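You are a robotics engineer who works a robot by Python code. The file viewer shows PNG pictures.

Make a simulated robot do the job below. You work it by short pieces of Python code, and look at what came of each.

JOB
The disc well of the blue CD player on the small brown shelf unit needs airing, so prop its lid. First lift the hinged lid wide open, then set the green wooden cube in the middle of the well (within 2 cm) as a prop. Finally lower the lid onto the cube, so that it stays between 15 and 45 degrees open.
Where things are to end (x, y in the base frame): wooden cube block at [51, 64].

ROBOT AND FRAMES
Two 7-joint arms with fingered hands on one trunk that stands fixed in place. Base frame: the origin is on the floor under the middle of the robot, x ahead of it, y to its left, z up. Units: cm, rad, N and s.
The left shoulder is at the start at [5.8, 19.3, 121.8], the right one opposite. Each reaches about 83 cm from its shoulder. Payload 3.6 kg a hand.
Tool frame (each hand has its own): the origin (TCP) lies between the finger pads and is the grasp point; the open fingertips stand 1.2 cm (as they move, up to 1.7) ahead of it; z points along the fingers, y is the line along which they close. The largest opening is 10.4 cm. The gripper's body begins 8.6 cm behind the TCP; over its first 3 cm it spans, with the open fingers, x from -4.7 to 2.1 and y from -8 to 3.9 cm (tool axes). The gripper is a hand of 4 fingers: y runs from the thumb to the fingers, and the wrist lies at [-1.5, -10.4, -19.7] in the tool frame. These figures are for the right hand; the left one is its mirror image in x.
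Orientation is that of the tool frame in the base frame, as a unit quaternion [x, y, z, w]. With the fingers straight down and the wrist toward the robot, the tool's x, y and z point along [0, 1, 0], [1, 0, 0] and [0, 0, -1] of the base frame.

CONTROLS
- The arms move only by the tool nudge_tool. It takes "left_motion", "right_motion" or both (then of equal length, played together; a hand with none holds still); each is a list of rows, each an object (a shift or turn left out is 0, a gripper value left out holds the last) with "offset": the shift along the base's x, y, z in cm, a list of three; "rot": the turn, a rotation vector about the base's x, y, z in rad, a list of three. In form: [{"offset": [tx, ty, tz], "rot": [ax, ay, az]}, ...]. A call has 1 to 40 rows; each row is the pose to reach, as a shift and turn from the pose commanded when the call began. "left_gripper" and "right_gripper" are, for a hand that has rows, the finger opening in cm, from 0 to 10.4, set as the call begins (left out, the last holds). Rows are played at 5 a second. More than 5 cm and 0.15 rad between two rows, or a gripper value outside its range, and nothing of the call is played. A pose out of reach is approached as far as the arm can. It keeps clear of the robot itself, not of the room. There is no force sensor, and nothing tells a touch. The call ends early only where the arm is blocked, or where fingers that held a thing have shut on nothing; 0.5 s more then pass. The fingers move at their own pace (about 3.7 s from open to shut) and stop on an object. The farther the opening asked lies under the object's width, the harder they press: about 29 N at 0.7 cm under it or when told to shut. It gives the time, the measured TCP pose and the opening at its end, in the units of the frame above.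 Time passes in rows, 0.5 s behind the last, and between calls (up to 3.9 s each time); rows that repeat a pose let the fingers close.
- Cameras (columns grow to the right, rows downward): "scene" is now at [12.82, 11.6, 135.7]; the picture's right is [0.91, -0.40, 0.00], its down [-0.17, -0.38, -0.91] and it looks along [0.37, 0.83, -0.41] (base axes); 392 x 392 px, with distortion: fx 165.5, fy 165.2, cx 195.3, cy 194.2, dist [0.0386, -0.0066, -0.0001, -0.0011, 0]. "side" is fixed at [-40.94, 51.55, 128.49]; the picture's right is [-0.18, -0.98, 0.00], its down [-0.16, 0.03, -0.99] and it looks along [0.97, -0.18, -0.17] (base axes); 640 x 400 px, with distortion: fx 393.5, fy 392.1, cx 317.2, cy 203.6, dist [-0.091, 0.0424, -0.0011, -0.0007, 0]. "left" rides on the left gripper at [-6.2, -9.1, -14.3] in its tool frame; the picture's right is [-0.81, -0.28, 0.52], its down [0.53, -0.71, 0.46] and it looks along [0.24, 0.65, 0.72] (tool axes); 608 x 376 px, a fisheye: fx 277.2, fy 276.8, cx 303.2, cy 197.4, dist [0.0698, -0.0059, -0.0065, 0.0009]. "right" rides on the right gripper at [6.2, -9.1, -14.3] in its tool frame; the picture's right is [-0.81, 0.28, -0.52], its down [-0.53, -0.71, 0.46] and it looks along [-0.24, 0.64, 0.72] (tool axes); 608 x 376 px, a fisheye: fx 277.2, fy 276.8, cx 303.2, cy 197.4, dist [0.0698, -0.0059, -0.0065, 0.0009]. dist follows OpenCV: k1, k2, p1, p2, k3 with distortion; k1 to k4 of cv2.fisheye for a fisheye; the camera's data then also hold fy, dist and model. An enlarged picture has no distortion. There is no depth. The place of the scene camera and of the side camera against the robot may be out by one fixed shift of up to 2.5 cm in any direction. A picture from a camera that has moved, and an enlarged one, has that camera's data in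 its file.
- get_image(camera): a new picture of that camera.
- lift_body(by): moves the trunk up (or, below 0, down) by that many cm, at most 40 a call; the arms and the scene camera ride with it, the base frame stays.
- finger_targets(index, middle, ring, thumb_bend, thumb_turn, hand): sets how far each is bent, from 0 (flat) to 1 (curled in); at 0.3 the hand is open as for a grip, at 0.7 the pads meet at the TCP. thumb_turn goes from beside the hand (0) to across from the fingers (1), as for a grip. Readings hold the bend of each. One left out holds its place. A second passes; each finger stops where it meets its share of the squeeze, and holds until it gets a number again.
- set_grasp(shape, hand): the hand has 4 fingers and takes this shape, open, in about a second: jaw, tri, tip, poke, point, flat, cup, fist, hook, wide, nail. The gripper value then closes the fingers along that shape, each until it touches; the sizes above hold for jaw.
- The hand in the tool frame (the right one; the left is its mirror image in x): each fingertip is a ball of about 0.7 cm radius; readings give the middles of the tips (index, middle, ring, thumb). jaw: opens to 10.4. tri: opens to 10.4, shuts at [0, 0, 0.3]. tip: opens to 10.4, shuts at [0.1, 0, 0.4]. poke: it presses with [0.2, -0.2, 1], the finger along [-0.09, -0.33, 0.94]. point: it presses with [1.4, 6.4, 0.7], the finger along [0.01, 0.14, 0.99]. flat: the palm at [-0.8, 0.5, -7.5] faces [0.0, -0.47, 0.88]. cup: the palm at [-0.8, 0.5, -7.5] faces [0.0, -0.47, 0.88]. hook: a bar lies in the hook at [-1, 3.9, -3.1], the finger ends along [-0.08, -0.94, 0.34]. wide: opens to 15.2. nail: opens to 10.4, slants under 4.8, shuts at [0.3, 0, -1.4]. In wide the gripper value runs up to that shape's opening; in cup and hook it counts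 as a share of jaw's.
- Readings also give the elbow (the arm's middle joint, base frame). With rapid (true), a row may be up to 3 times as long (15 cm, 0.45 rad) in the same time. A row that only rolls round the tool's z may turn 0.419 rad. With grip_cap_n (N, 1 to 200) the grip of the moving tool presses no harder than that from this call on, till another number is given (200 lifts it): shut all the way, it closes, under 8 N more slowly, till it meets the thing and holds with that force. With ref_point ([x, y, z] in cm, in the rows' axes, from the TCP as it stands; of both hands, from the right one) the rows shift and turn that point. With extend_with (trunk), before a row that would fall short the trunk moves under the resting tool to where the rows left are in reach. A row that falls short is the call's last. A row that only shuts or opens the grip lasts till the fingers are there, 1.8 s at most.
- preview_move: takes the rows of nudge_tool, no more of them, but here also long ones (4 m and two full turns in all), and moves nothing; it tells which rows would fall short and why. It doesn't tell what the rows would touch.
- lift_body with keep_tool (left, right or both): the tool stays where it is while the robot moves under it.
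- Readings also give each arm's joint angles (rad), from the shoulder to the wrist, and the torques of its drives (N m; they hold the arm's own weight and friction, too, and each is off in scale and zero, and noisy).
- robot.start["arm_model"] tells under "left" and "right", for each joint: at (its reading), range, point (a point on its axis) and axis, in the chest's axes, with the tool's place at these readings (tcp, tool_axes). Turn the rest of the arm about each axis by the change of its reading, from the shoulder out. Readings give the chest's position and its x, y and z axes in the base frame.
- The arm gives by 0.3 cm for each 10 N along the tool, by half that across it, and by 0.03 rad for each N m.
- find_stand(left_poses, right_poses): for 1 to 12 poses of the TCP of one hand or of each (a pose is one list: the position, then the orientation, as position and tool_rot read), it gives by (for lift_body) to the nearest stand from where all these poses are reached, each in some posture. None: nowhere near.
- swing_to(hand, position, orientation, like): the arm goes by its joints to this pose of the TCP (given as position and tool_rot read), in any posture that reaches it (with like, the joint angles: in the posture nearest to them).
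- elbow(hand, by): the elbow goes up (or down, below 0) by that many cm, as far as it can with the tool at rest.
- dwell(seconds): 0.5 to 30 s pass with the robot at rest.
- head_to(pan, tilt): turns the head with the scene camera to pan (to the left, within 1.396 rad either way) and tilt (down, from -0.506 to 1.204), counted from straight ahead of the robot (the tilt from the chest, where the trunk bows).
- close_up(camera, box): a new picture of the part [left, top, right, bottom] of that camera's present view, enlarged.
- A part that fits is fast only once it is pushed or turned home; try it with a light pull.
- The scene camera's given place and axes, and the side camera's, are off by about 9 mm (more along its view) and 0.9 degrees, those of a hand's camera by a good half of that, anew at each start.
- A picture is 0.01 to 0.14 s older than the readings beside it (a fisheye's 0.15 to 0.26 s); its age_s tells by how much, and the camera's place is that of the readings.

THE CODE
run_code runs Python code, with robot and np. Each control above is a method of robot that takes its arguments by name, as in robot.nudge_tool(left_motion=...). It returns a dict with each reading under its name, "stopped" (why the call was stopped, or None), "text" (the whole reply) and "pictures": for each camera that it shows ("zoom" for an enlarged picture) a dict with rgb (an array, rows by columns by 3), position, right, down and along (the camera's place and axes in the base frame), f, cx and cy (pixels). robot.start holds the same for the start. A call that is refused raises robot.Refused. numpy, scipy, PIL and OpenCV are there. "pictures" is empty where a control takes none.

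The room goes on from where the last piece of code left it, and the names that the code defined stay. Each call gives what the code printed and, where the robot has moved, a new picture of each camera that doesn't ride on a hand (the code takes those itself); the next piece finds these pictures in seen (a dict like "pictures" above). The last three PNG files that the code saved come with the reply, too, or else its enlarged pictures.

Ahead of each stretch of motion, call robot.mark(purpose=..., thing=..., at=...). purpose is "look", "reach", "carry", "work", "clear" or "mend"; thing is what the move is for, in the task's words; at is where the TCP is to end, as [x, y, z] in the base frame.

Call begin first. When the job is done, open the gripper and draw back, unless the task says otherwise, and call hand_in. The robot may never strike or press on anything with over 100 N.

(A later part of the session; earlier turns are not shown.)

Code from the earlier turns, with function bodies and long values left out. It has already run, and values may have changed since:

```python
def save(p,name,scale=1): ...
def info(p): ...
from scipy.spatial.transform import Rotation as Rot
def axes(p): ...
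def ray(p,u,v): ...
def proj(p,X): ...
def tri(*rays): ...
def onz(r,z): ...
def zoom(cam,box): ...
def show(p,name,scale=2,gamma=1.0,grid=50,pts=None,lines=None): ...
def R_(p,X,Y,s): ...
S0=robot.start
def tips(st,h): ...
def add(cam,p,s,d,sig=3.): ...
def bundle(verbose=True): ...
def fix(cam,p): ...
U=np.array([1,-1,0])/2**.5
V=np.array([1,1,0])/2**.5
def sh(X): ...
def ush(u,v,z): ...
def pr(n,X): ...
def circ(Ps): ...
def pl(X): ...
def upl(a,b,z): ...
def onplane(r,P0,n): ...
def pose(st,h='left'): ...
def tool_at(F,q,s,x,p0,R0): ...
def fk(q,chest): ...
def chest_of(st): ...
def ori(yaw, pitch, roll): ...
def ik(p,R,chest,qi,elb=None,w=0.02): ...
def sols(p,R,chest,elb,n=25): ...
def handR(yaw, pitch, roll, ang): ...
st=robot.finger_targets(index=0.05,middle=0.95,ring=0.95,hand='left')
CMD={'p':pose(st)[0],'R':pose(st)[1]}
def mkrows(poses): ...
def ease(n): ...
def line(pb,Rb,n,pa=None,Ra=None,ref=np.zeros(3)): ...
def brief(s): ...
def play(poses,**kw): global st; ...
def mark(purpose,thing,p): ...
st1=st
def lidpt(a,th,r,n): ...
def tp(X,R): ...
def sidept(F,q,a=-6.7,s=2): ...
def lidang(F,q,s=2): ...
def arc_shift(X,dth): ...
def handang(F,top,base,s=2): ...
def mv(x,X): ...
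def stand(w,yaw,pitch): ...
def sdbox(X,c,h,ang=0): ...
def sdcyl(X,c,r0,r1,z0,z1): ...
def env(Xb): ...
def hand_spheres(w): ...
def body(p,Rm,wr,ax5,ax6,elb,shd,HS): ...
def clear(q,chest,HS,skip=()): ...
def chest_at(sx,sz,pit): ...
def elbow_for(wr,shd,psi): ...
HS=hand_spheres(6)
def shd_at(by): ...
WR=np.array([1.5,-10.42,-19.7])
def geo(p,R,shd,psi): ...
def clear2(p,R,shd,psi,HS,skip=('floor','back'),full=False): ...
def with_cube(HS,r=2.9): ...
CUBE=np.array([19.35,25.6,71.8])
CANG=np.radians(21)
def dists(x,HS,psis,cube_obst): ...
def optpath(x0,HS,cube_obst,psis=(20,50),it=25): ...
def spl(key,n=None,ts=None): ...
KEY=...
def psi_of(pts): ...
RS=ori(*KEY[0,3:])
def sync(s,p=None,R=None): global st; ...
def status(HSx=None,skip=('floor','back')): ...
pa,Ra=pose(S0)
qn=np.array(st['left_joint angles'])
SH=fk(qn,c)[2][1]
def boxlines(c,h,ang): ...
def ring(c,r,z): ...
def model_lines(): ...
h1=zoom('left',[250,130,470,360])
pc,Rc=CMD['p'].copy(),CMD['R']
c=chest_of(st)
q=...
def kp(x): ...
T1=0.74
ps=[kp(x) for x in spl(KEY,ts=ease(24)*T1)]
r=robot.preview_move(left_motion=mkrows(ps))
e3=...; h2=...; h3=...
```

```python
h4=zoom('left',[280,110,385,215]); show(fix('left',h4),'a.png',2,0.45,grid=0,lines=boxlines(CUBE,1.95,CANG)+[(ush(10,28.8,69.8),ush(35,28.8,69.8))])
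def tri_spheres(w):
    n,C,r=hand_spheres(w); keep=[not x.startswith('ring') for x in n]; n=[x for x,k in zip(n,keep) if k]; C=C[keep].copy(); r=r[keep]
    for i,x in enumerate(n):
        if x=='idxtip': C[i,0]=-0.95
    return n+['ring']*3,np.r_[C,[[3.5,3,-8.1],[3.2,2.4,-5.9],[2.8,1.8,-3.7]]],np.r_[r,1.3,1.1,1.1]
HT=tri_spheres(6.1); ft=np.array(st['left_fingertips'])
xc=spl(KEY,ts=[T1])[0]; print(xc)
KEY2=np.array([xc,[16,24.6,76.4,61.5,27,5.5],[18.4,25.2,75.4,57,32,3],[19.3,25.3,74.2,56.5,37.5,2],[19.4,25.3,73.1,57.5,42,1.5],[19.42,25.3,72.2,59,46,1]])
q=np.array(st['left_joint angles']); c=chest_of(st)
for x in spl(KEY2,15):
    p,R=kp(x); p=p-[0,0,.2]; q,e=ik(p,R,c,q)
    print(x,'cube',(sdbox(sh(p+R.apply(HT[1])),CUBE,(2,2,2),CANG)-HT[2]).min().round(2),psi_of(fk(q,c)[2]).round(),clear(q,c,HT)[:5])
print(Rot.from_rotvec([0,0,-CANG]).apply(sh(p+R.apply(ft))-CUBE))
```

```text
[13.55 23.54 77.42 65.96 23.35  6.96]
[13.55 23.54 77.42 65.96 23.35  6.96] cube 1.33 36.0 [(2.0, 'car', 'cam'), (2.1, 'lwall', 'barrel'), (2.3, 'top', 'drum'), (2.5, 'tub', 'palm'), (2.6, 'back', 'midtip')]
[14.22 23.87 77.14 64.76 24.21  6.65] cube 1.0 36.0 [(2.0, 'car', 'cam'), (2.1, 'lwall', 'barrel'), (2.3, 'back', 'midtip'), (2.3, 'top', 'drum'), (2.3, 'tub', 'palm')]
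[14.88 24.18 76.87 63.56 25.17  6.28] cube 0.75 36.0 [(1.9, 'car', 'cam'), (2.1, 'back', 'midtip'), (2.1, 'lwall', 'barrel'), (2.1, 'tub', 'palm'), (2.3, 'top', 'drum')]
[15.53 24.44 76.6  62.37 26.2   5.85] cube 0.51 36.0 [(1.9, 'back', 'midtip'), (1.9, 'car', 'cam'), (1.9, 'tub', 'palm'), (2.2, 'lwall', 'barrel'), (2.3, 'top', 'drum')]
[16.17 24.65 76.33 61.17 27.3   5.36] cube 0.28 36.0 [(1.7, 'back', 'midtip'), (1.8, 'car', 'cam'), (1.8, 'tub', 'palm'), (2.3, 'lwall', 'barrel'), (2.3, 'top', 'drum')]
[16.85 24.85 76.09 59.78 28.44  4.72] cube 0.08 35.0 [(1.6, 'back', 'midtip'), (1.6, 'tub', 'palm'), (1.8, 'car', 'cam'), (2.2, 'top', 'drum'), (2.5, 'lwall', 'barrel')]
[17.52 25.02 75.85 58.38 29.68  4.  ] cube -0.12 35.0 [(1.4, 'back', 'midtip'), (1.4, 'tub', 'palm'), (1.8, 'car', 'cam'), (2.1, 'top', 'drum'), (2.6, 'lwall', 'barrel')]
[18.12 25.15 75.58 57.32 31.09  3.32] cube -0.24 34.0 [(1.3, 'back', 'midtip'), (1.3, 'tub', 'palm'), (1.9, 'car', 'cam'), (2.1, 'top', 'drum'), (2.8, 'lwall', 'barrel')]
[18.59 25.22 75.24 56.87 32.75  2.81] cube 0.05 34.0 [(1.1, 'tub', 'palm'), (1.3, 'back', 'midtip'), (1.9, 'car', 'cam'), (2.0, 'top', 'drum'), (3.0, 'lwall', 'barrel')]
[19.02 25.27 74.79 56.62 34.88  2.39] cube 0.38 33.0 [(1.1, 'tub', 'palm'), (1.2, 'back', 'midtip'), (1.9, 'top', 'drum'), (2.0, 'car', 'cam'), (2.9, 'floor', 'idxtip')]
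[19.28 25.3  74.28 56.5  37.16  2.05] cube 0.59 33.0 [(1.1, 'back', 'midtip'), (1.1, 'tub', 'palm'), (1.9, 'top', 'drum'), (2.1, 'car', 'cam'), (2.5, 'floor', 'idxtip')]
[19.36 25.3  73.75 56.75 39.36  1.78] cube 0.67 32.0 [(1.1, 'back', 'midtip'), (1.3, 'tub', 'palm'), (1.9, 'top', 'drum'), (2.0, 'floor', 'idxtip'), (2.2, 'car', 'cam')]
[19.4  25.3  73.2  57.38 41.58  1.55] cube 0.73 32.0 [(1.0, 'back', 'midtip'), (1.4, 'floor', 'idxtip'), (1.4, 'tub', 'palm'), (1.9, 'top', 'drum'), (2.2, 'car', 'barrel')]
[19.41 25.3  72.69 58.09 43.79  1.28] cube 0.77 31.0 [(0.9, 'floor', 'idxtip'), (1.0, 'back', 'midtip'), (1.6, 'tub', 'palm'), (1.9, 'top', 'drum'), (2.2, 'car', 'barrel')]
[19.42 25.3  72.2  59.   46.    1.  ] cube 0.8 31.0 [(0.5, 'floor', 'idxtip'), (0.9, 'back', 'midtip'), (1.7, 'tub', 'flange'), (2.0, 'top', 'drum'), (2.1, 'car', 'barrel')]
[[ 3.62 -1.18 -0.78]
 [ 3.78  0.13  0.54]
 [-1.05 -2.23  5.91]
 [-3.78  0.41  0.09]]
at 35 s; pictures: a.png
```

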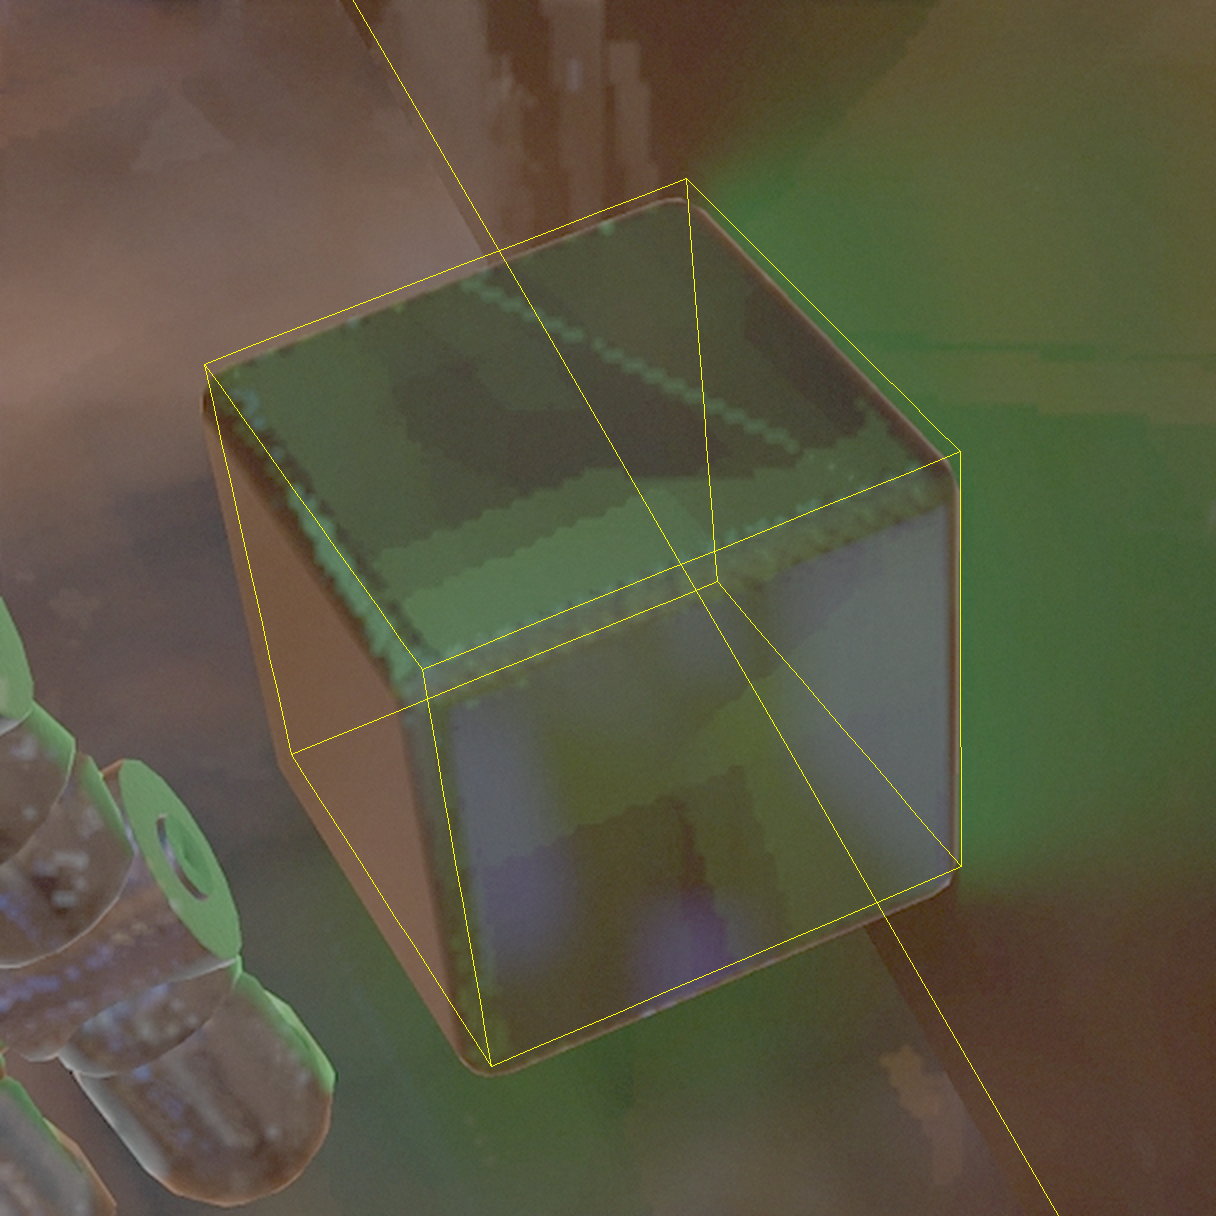

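```python
CUBE=np.array([19.24,25.65,71.82])
KEY2=np.array([xc,[16,24.6,76.9,61.5,26,5],[18.4,25.25,76.05,57,30.5,2],[19.2,25.35,74.6,56.8,36.5,1.5],[19.28,25.35,73.3,58.5,42,1.5],[19.3,25.35,72.3,61,46,2]])
q=np.array(st['left_joint angles']); xs=spl(KEY2,ts=ease(16)); worst=[]
for x in xs:
    p,R=kp(x); p=p-[0,0,.2]; q,e=ik(p,R,c,q)
    worst.append(((sdbox(sh(p+R.apply(HT[1])),CUBE,(2,2,2),CANG)-HT[2]).min().round(2),clear(q,c,HT,('floor','back'))[:2]))
for w in worst: print(w)
print(Rot.from_rotvec([0,0,-CANG]).apply(sh(p+R.apply(ft))-CUBE))
ps=[kp(x) for x in xs]; r=robot.preview_move(left_motion=mkrows(ps)); print(r['text'])
if 'every row is in reach' in r['text'] and min(w[0] for w in worst)>0.3 and min(w[1][0][0] for w in worst)>=0.8:
    play(ps); status(HT); print(Rot.from_rotvec([0,0,-CANG]).apply(sh(tips(st,'left'))-CUBE))
    e3=robot.get_image(camera='left')['pictures']['left']; show(fix('left',e3),'a.png',2,0.6,grid=0,lines=boxlines(CUBE,1.95,CANG))
    h2=zoom('scene',[120,120,290,270]); show(fix('scene',h2),'b.png',3,0.5,grid=0)
```

```text
(np.float64(1.2), [(2.0, 'car', 'cam'), (2.1, 'lwall', 'barrel')])
(np.float64(1.14), [(2.0, 'car', 'cam'), (2.1, 'lwall', 'barrel')])
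(np.float64(1.06), [(2.0, 'car', 'cam'), (2.0, 'tub', 'palm')])
(np.float64(0.94), [(1.8, 'tub', 'palm'), (2.0, 'car', 'cam')])
(np.float64(0.81), [(1.6, 'tub', 'palm'), (2.0, 'car', 'cam')])
(np.float64(0.66), [(1.4, 'tub', 'palm'), (1.9, 'car', 'cam')])
(np.float64(0.47), [(1.2, 'tub', 'palm'), (1.9, 'car', 'cam')])
(np.float64(0.42), [(1.1, 'tub', 'palm'), (2.0, 'car', 'cam')])
(np.float64(0.49), [(1.0, 'tub', 'palm'), (1.9, 'top', 'drum')])
(np.float64(0.67), [(1.0, 'tub', 'palm'), (1.9, 'top', 'drum')])
(np.float64(0.67), [(1.2, 'tub', 'palm'), (1.8, 'top', 'drum')])
(np.float64(0.72), [(1.4, 'tub', 'palm'), (1.7, 'top', 'drum')])
(np.float64(0.76), [(1.5, 'tub', 'palm'), (1.7, 'top', 'drum')])
(np.float64(0.79), [(1.5, 'tub', 'flange'), (1.8, 'top', 'drum')])
(np.float64(0.81), [(1.5, 'tub', 'flange'), (1.8, 'top', 'drum')])
(np.float64(0.83), [(1.5, 'tub', 'flange'), (1.8, 'top', 'drum')])
[[ 3.62 -1.1  -0.74]
 [ 3.76  0.22  0.58]
 [-0.95 -2.26  6.  ]
 [-3.81  0.33  0.21]]
every row is in reach
left fingertips at the last pose, as now bent (base frame): [[64.8, 65.7, 71.2], [65.6, 66.8, 72.4], [60.3, 66.4, 77.9], [58.6, 70.0, 72.0]]
t 38.0 stopped None pos [61.66, 67.82, 72.2] w 5.92 bend [0.47, 0.47, 0.95, 0.47, 1.0]
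 q [1.358, 0.96, 0.225, 1.045, 0.944, -1.075, -1.426] tau [11.1, 9.52, 3.19, 3.9, 0.44, 0.46, 0.07] elb [24.96, 45.06, 78.82] chest [11.04, -0.07, 92.73]
 err [-0.14 -0.08 -0.1 ] [-0.11 -0.31  0.08]
 psi 32.0 tcp [19.26 25.19 72.2 ] [(1.4, 'tub', 'flange'), (1.7, 'top', 'drum'), (2.4, 'back', 'ring'), (2.4, 'car', 'barrel'), (3.1, 'player', 'drum')]
[[ 3.53 -1.22 -0.62]
 [ 3.66  0.1   0.7 ]
 [-1.07 -2.39  6.09]
 [-3.9   0.2   0.29]]
at 38 s; pictures: scene, side, a.png, b.png
```

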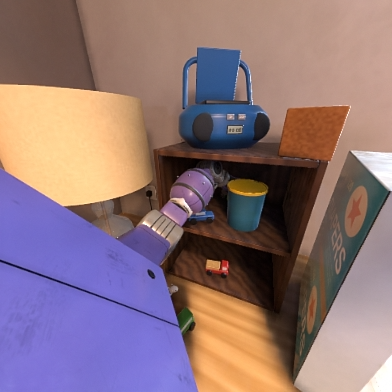

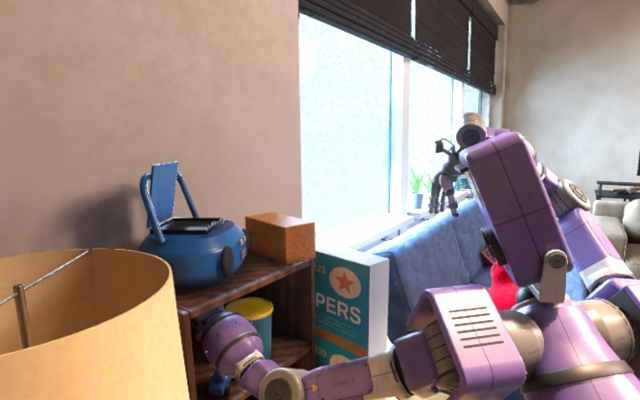

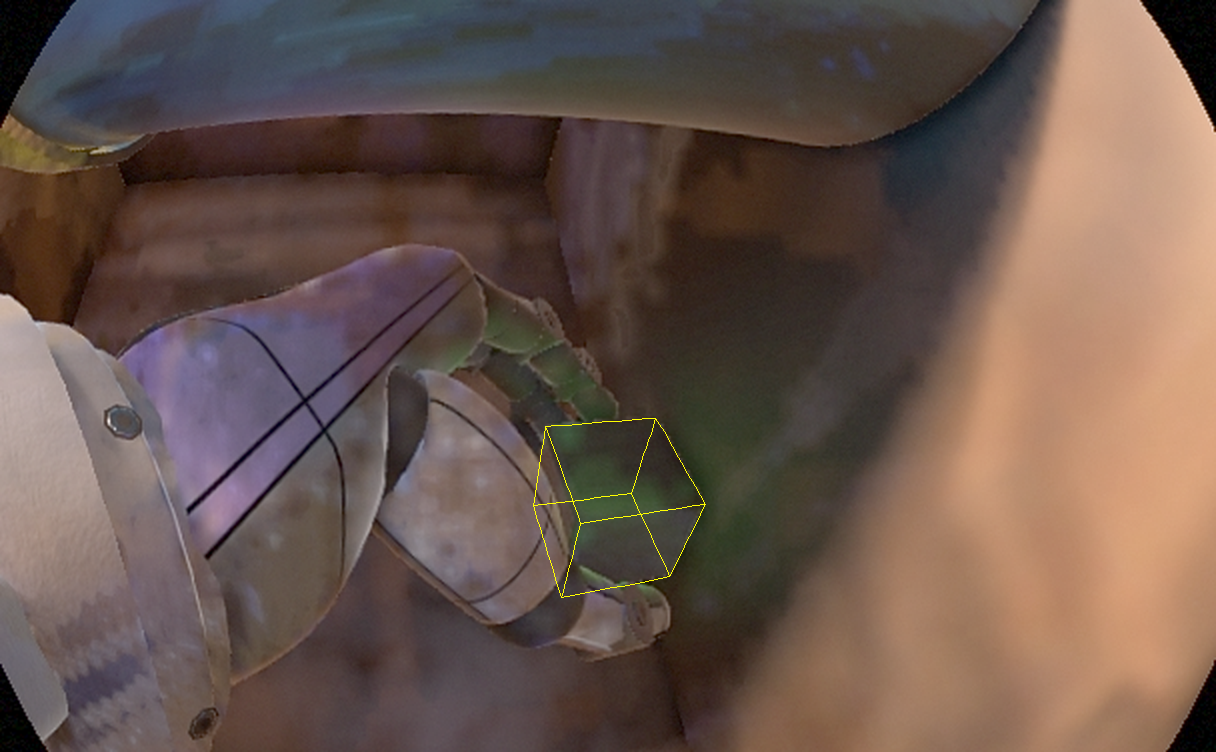

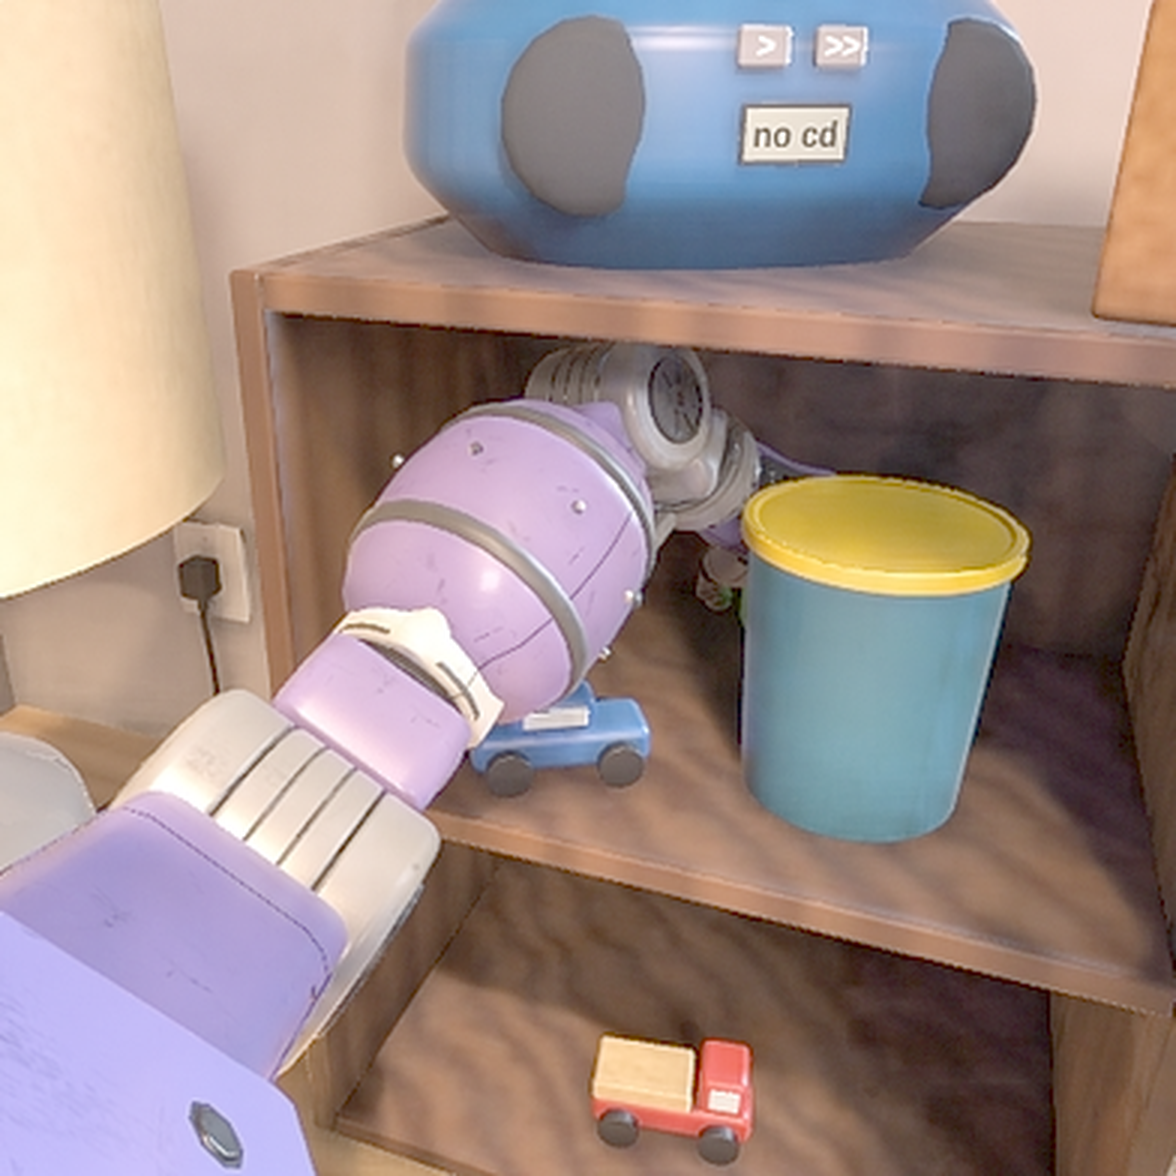

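```python
pG=CMD['p']+0.2*V+0.05*U; RG=CMD['R']
mark('reach','green wooden cube',pG)
play([(pG,RG)]*4,left_gripper=2.5,grip_cap_n=12); print(st['left_fingertips']); print(Rot.from_rotvec([0,0,-CANG]).apply(sh(tips(st,'left'))-CUBE))
h4=zoom('left',[240,180,390,330]); show(fix('left',h4),'a.png',2,0.45,grid=0,lines=boxlines(CUBE,1.98,CANG),pts=tips(st,'left'))
```

```text
t 39.3 stopped None pos [62.16, 68.01, 72.2] w 3.44 bend [0.57, 0.58, 0.97, 0.56, 1.0]
 q [1.377, 0.956, 0.213, 1.026, 0.942, -1.072, -1.435] tau [11.36, 9.65, 3.18, 3.81, 0.59, 0.42, 0.05] elb [25.13, 44.89, 79.04] chest [11.04, -0.07, 92.73]
 err [ 0.18  0.   -0.1 ] [-0.11 -0.31  0.08]
[[-0.9, 2.47, 0.36], [0.89, 2.31, 0.43], [2.61, -0.67, -5.88], [0.01, -2.59, 0.29]]
[[ 2.63 -0.72 -0.55]
 [ 2.64  0.62  0.65]
 [-0.57 -2.19  6.43]
 [-2.32  0.44  0.23]]
at 39 s; pictures: scene, side, a.png
```

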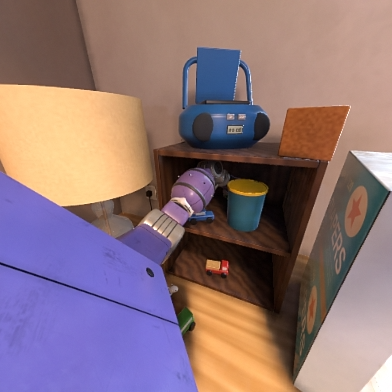

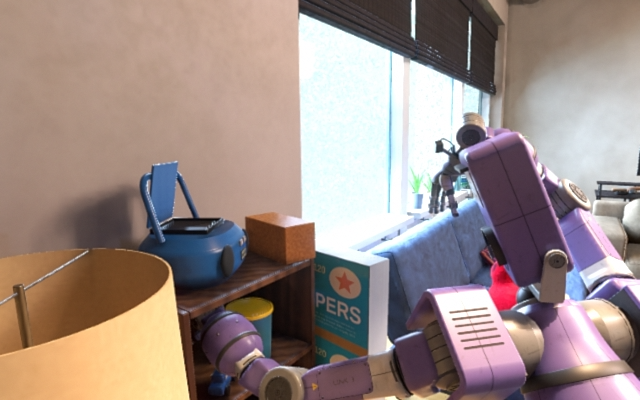

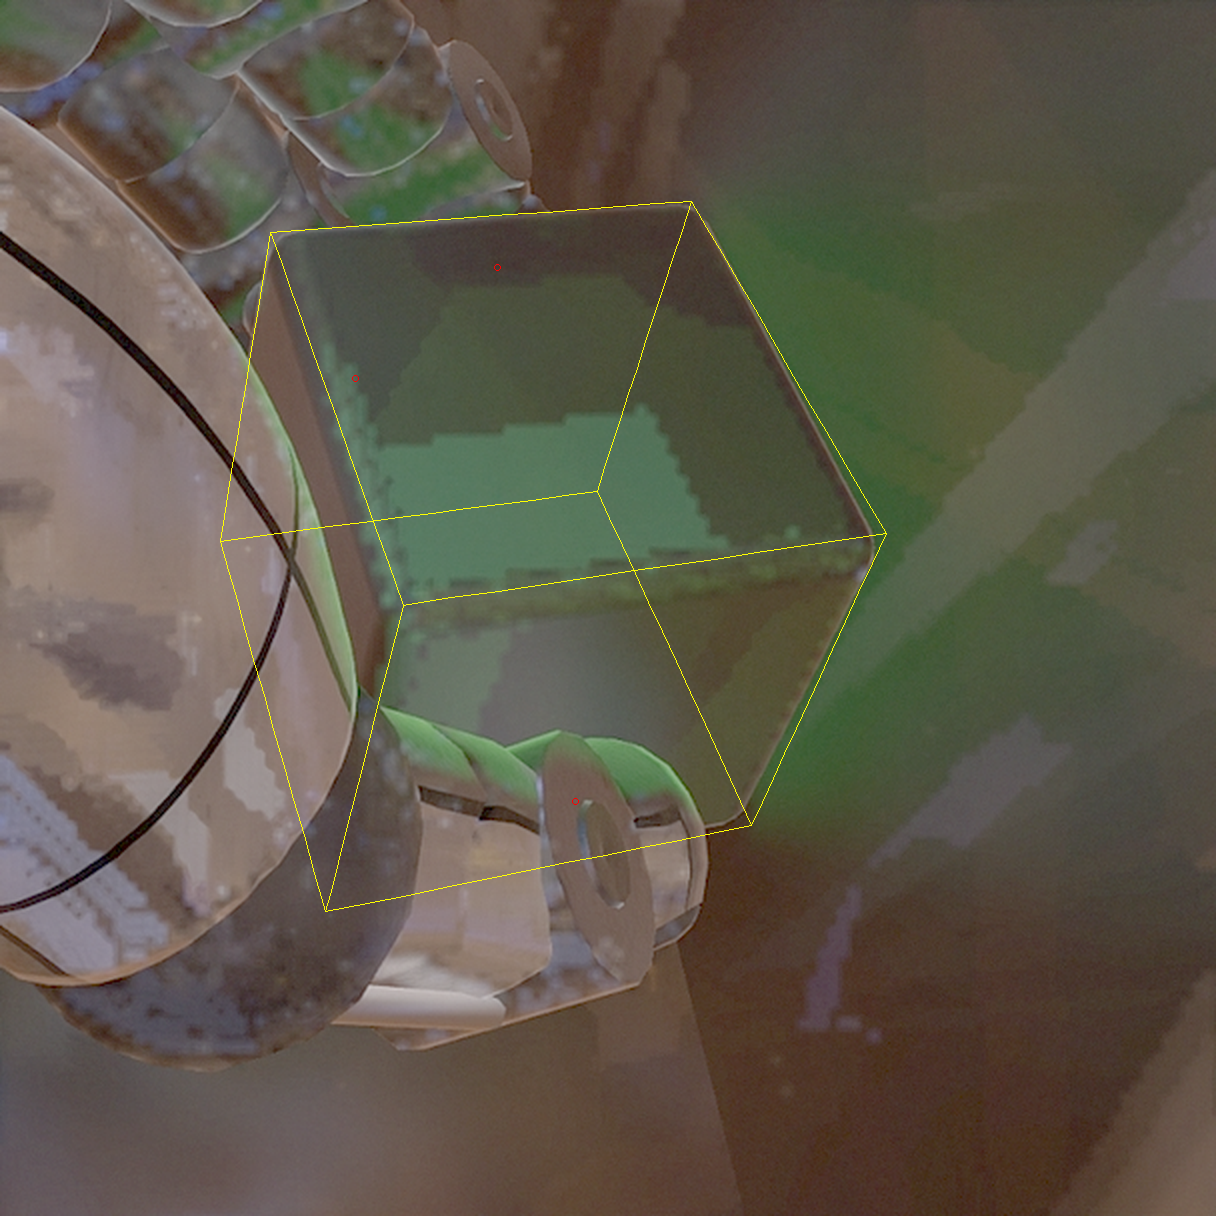

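```python
pg,Rg=pose(st); stG=st
RC=Rg.inv()*Rot.from_rotvec([0,0,CANG-np.pi/4]); CC=Rg.inv().apply(ush(*CUBE)+0.05*U-pg); print(CC)
CORN=CC+RC.apply(np.array([[i,j,k] for i in(-1,1) for j in(-1,1) for k in(-1,1)])*1.92)
HT4=tri_spheres(3.6); HCU=(HT4[0]+['cube']*8,np.r_[HT4[1],CORN],np.r_[HT4[2],np.zeros(8)])
KEY3=np.array([[19.35,25.55,72.3,61,46,2],[18.7,25.0,73.3,60,41.5,3],[16.3,24.2,75.3,62,33,5],[13.2,22.9,77.5,66,23.5,6.5],[10.3,20.3,79.3,69,17.5,6],[8.3,14,81,68,16,2],[8,4,82,62,22,0],[8,-7,82.5,54,34,0]])
xs=spl(KEY3,ts=ease(32)); q=np.array(st['left_joint angles']); c=chest_of(st); mn=9
for i,x in enumerate(xs):
    p,R=kp(x); q,e=ik(p-[0,0,.1],R,c,q); cl=clear(q,c,HCU); 
    if i>3: mn=min(mn,cl[0][0])
    if i<16 or i%3==1: print(x[:3],psi_of(fk(q,c)[2]).round(),cl[:4])
ps=[kp(x) for x in xs]; r=robot.preview_move(left_motion=mkrows(ps)); print(r['text'],mn)
```

```text
[-0.25 -0.18  0.29]
[19.19 25.38 72.59] 32.0 [(0.3, 'floor', 'cube'), (0.9, 'back', 'cube'), (1.5, 'tub', 'flange'), (1.7, 'top', 'drum')]
[18.96 25.17 72.96] 33.0 [(0.7, 'floor', 'cube'), (1.1, 'back', 'cube'), (1.5, 'tub', 'palm'), (1.6, 'top', 'drum')]
[18.62 24.95 73.4 ] 34.0 [(1.0, 'floor', 'cube'), (1.3, 'back', 'cube'), (1.4, 'tub', 'palm'), (1.6, 'top', 'drum')]
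[18.12 24.75 73.89] 34.0 [(1.4, 'back', 'cube'), (1.4, 'floor', 'cube'), (1.4, 'tub', 'palm'), (1.6, 'top', 'drum')]
[17.45 24.55 74.44] 35.0 [(1.5, 'back', 'cube'), (1.5, 'tub', 'palm'), (1.6, 'top', 'drum'), (1.9, 'floor', 'cube')]
[16.67 24.33 75.02] 35.0 [(1.6, 'top', 'drum'), (1.6, 'tub', 'palm'), (1.7, 'back', 'cube'), (2.4, 'floor', 'cube')]
[15.86 24.04 75.63] 36.0 [(1.7, 'top', 'drum'), (1.8, 'tub', 'palm'), (1.9, 'back', 'cube'), (2.2, 'lwall', 'barrel')]
[14.98 23.72 76.28] 36.0 [(1.8, 'top', 'drum'), (1.9, 'tub', 'palm'), (2.0, 'lwall', 'barrel'), (2.1, 'back', 'cube')]
[14.04 23.33 76.93] 36.0 [(2.0, 'lwall', 'barrel'), (2.0, 'top', 'drum'), (2.2, 'tub', 'palm'), (2.3, 'car', 'cam')]
[13.04 22.81 77.6 ] 35.0 [(2.1, 'lwall', 'barrel'), (2.1, 'top', 'drum'), (2.2, 'car', 'cam'), (2.5, 'tub', 'palm')]
[11.91 22.02 78.29] 34.0 [(2.3, 'car', 'cam'), (2.3, 'top', 'drum'), (2.4, 'lwall', 'barrel'), (2.8, 'tub', 'palm')]
[10.8  20.98 78.96] 33.0 [(2.4, 'top', 'drum'), (2.7, 'car', 'cam'), (2.7, 'lwall', 'barrel'), (3.0, 'tub', 'palm')]
[ 9.99 19.74 79.53] 32.0 [(2.2, 'top', 'drum'), (2.4, 'lwall', 'drum'), (3.1, 'tub', 'mid'), (3.7, 'car', 'cam')]
[ 9.28 18.16 80.07] 31.0 [(2.0, 'lwall', 'drum'), (2.3, 'top', 'drum'), (3.2, 'tub', 'mid'), (5.0, 'car', 'cam')]
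[ 8.7  16.35 80.54] 29.0 [(2.4, 'lwall', 'drum'), (3.1, 'top', 'drum'), (3.5, 'tub', 'mid'), (5.5, 'player', 'flange')]
[ 8.34 14.49 80.92] 28.0 [(3.2, 'top', 'flange'), (3.4, 'lwall', 'drum'), (3.9, 'tub', 'idx'), (5.5, 'player', 'palm')]
[ 8.23 12.71 81.18] 27.0 [(3.5, 'top', 'flange'), (3.8, 'lwall', 'flange'), (4.4, 'tub', 'mid'), (5.5, 'player', 'palm')]
[ 8.04  7.33 81.76] 26.0 [(3.5, 'top', 'palm'), (4.0, 'car', 'cube'), (4.6, 'lwall', 'thtip'), (6.0, 'player', 'palm')]
[ 8.   2.4 82.1] 25.0 [(4.3, 'car', 'cube'), (4.4, 'top', 'ring'), (4.5, 'lwall', 'thtip'), (7.4, 'player', 'ring')]
[ 8.   -1.77 82.33] 24.0 [(4.8, 'lwall', 'thtip'), (5.9, 'car', 'cube'), (6.3, 'top', 'ring'), (8.8, 'lamp', 'drum')]
[ 8.   -4.98 82.45] 23.0 [(5.9, 'lwall', 'cube'), (7.3, 'car', 'cube'), (8.1, 'top', 'ring'), (9.5, 'lamp', 'drum')]
[ 8.  -7.  82.5] 22.0 [(7.2, 'lwall', 'cube'), (8.7, 'car', 'cube'), (9.3, 'top', 'ring'), (10.0, 'lamp', 'drum')]
every row is in reach
left fingertips at the last pose, as now bent (base frame): [[32.8, 51.5, 81.4], [33.3, 52.3, 82.9], [28.3, 50.6, 87.7], [29.0, 54.7, 82.2]] 1.5
at 39 s; pictures: scene, side
```

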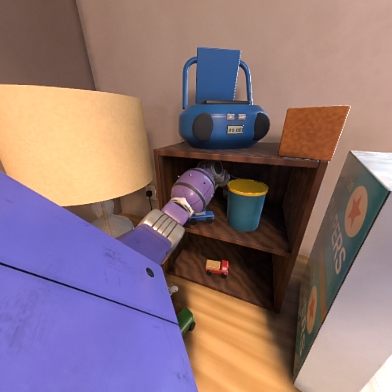

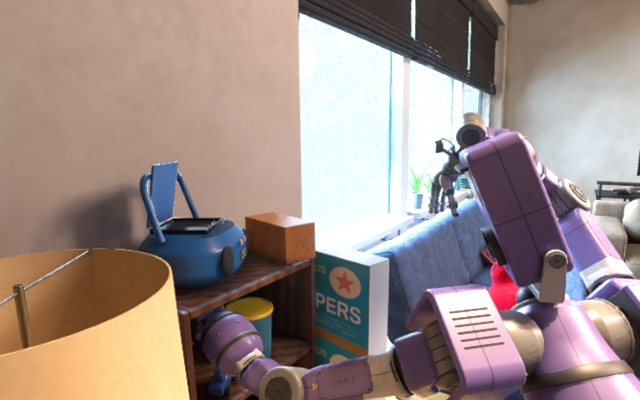

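```python
mark('carry','green wooden cube',ps[-1][0]); play(ps); status(HCU); print(st['left_fingertips'])
def held_lines():
    p,R=pose(st); P_=p+R.apply(CORN); return [(P_[a],P_[b]) for a in range(8) for b in range(a) if bin(a^b).count('1')==1]
h4=zoom('left',[240,180,390,330]); show(fix('left',h4),'a.png',2,0.6,grid=0,lines=held_lines())
h2=zoom('scene',[120,120,290,270]); show(fix('scene',h2),'b.png',3,0.6,grid=0,lines=held_lines())
```

```text
t 46.2 stopped None pos [30.83, 53.05, 82.31] w 3.38 bend [0.57, 0.58, 1.0, 0.56, 1.0]
 q [0.298, 0.576, 1.593, 2.388, 1.403, -1.58, -1.271] tau [-1.89, 7.73, 2.72, 1.31, 0.32, 0.55, 0.05] elb [1.85, 38.62, 69.03] chest [11.05, -0.07, 92.7]
 err [-0.11  0.03 -0.19] [-0.2  -0.22  0.02]
 psi 25.0 tcp [ 7.9  -7.05 82.31] [(7.2, 'lwall', 'cube'), (8.6, 'car', 'cube'), (9.4, 'top', 'ring'), (10.0, 'lamp', 'drum'), (11.4, 'floor', 'cube')]
[[-0.9, 2.47, 0.36], [0.89, 2.31, 0.43], [2.44, -0.35, -6.65], [-0.02, -2.7, 0.36]]
at 46 s; pictures: scene, side, a.png, b.png
```

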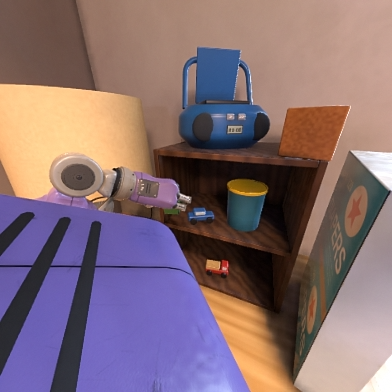

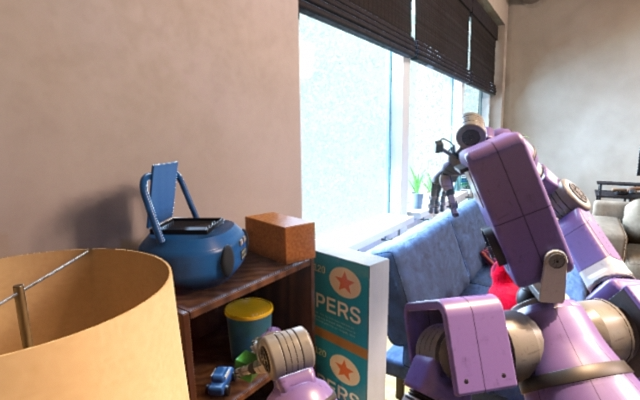

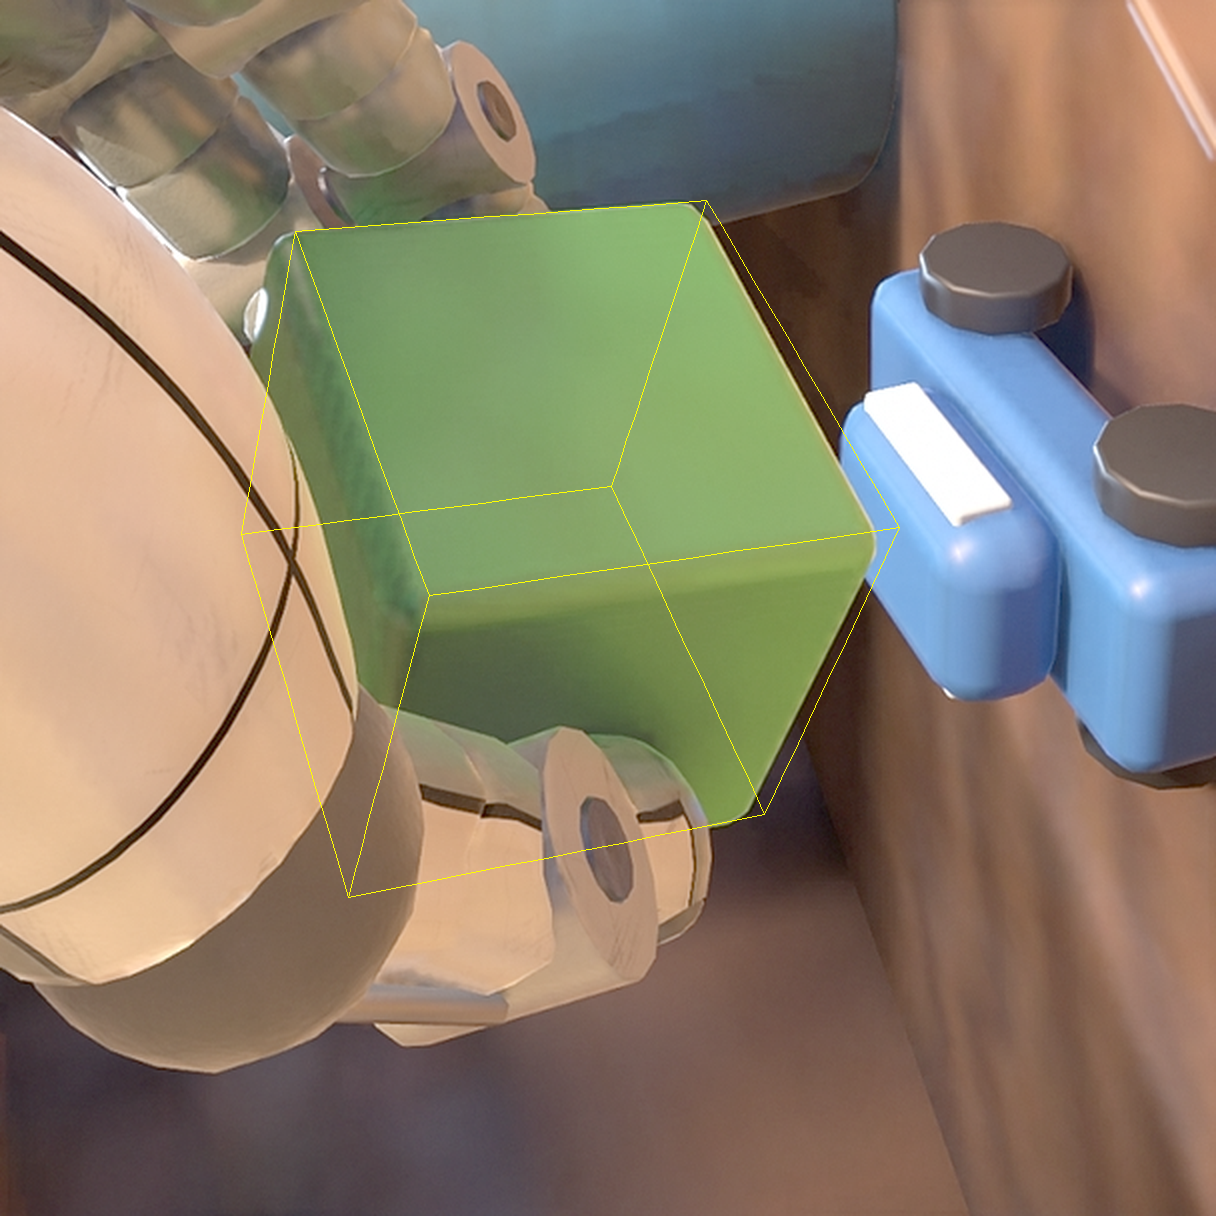

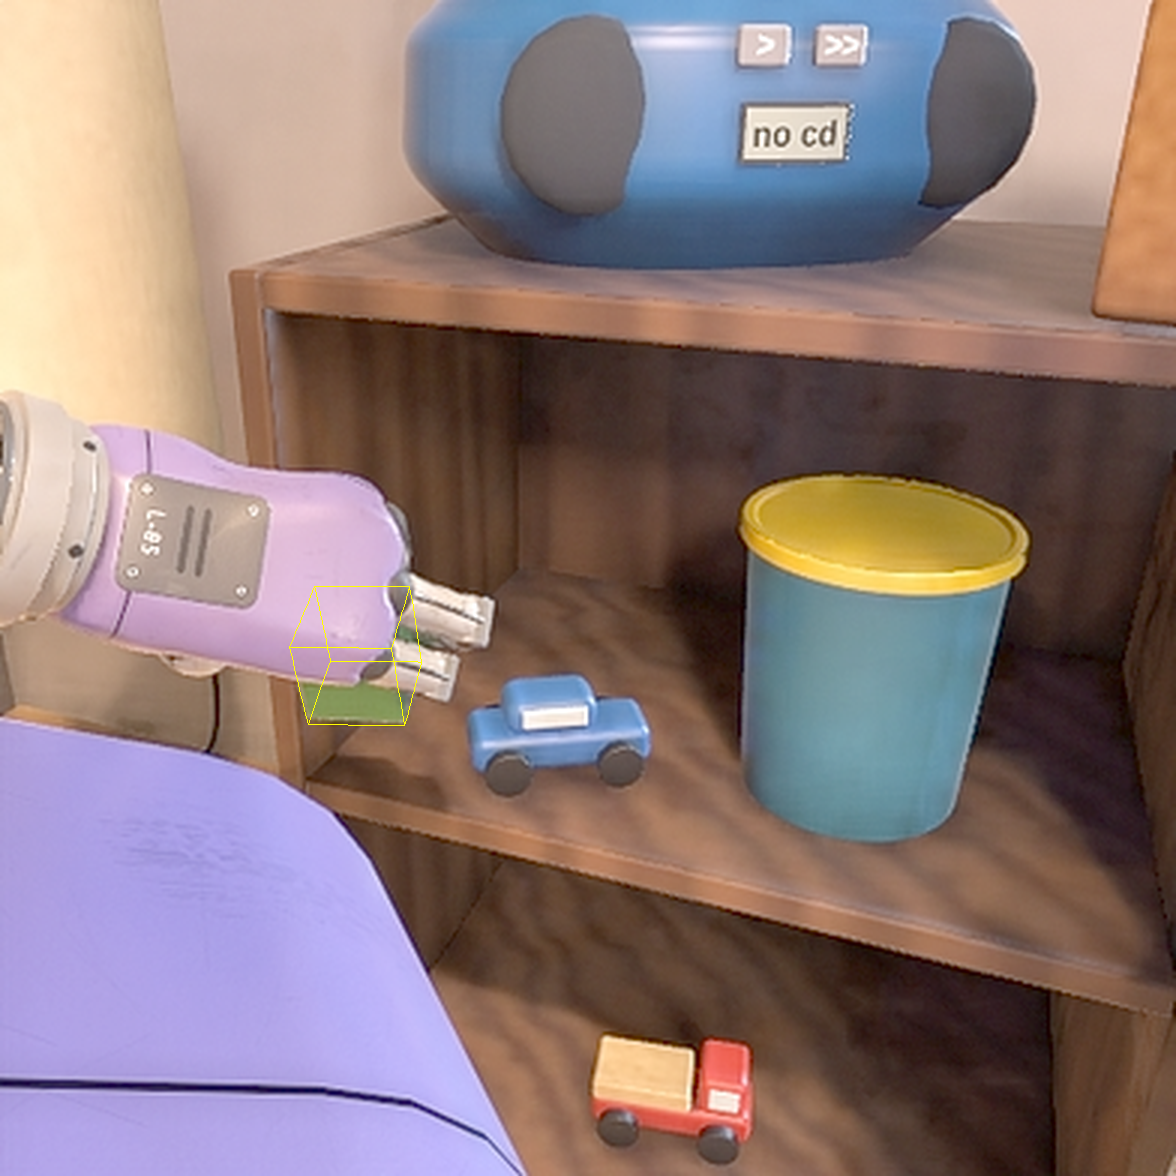

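```python
mark('carry','green wooden cube',CMD['p']+[0,0,30])
sync(robot.lift_body(by=30)); status(HCU); print(st['right_position'])
e1=zoom('side',[125,155,269,245]); show(fix('side',e1),'a.png',2,0.7,grid=0)
e2=zoom('scene',[198,150,278,230]); rimP=np.array([upl(a,b,107.7) for a,b in [(-6.5,-6.45),(6.5,-6.45),(6.5,6.45),(-6.5,6.45)]]); show(fix('scene',e2),'b.png',3,0.6,grid=0,pts=rimP)
e3=robot.get_image(camera='left')['pictures']['left']; show(fix('left',e3),'c.png',2,0.6,grid=0,pts=rimP)
```

```text
t 50.4 stopped None pos [31.01, 53.06, 112.29] w 3.21 bend [0.56, 0.58, 1.0, 0.56, 1.0]
 q [-0.112, 0.7, 1.367, 2.358, 1.237, -1.36, -1.127] tau [0.49, 8.05, 4.02, 1.46, 0.11, 0.58, 0.03] elb [-4.9, 41.52, 102.21] chest [4.01, -0.0, 122.53]
 err [0. 0. 0.] [0. 0. 0.]
 psi 37.0 tcp [  8.02  -6.92 112.29] [(10.0, 'player', 'cube'), (12.6, 'lamp', 'barrel'), (16.0, 'top', 'cube'), (17.0, 'lwall', 'cube'), (23.7, 'brick', 'idxtip')]
[50.15, 1.66, 137.65]
at 50 s; pictures: scene, side, a.png, b.png, c.png
```

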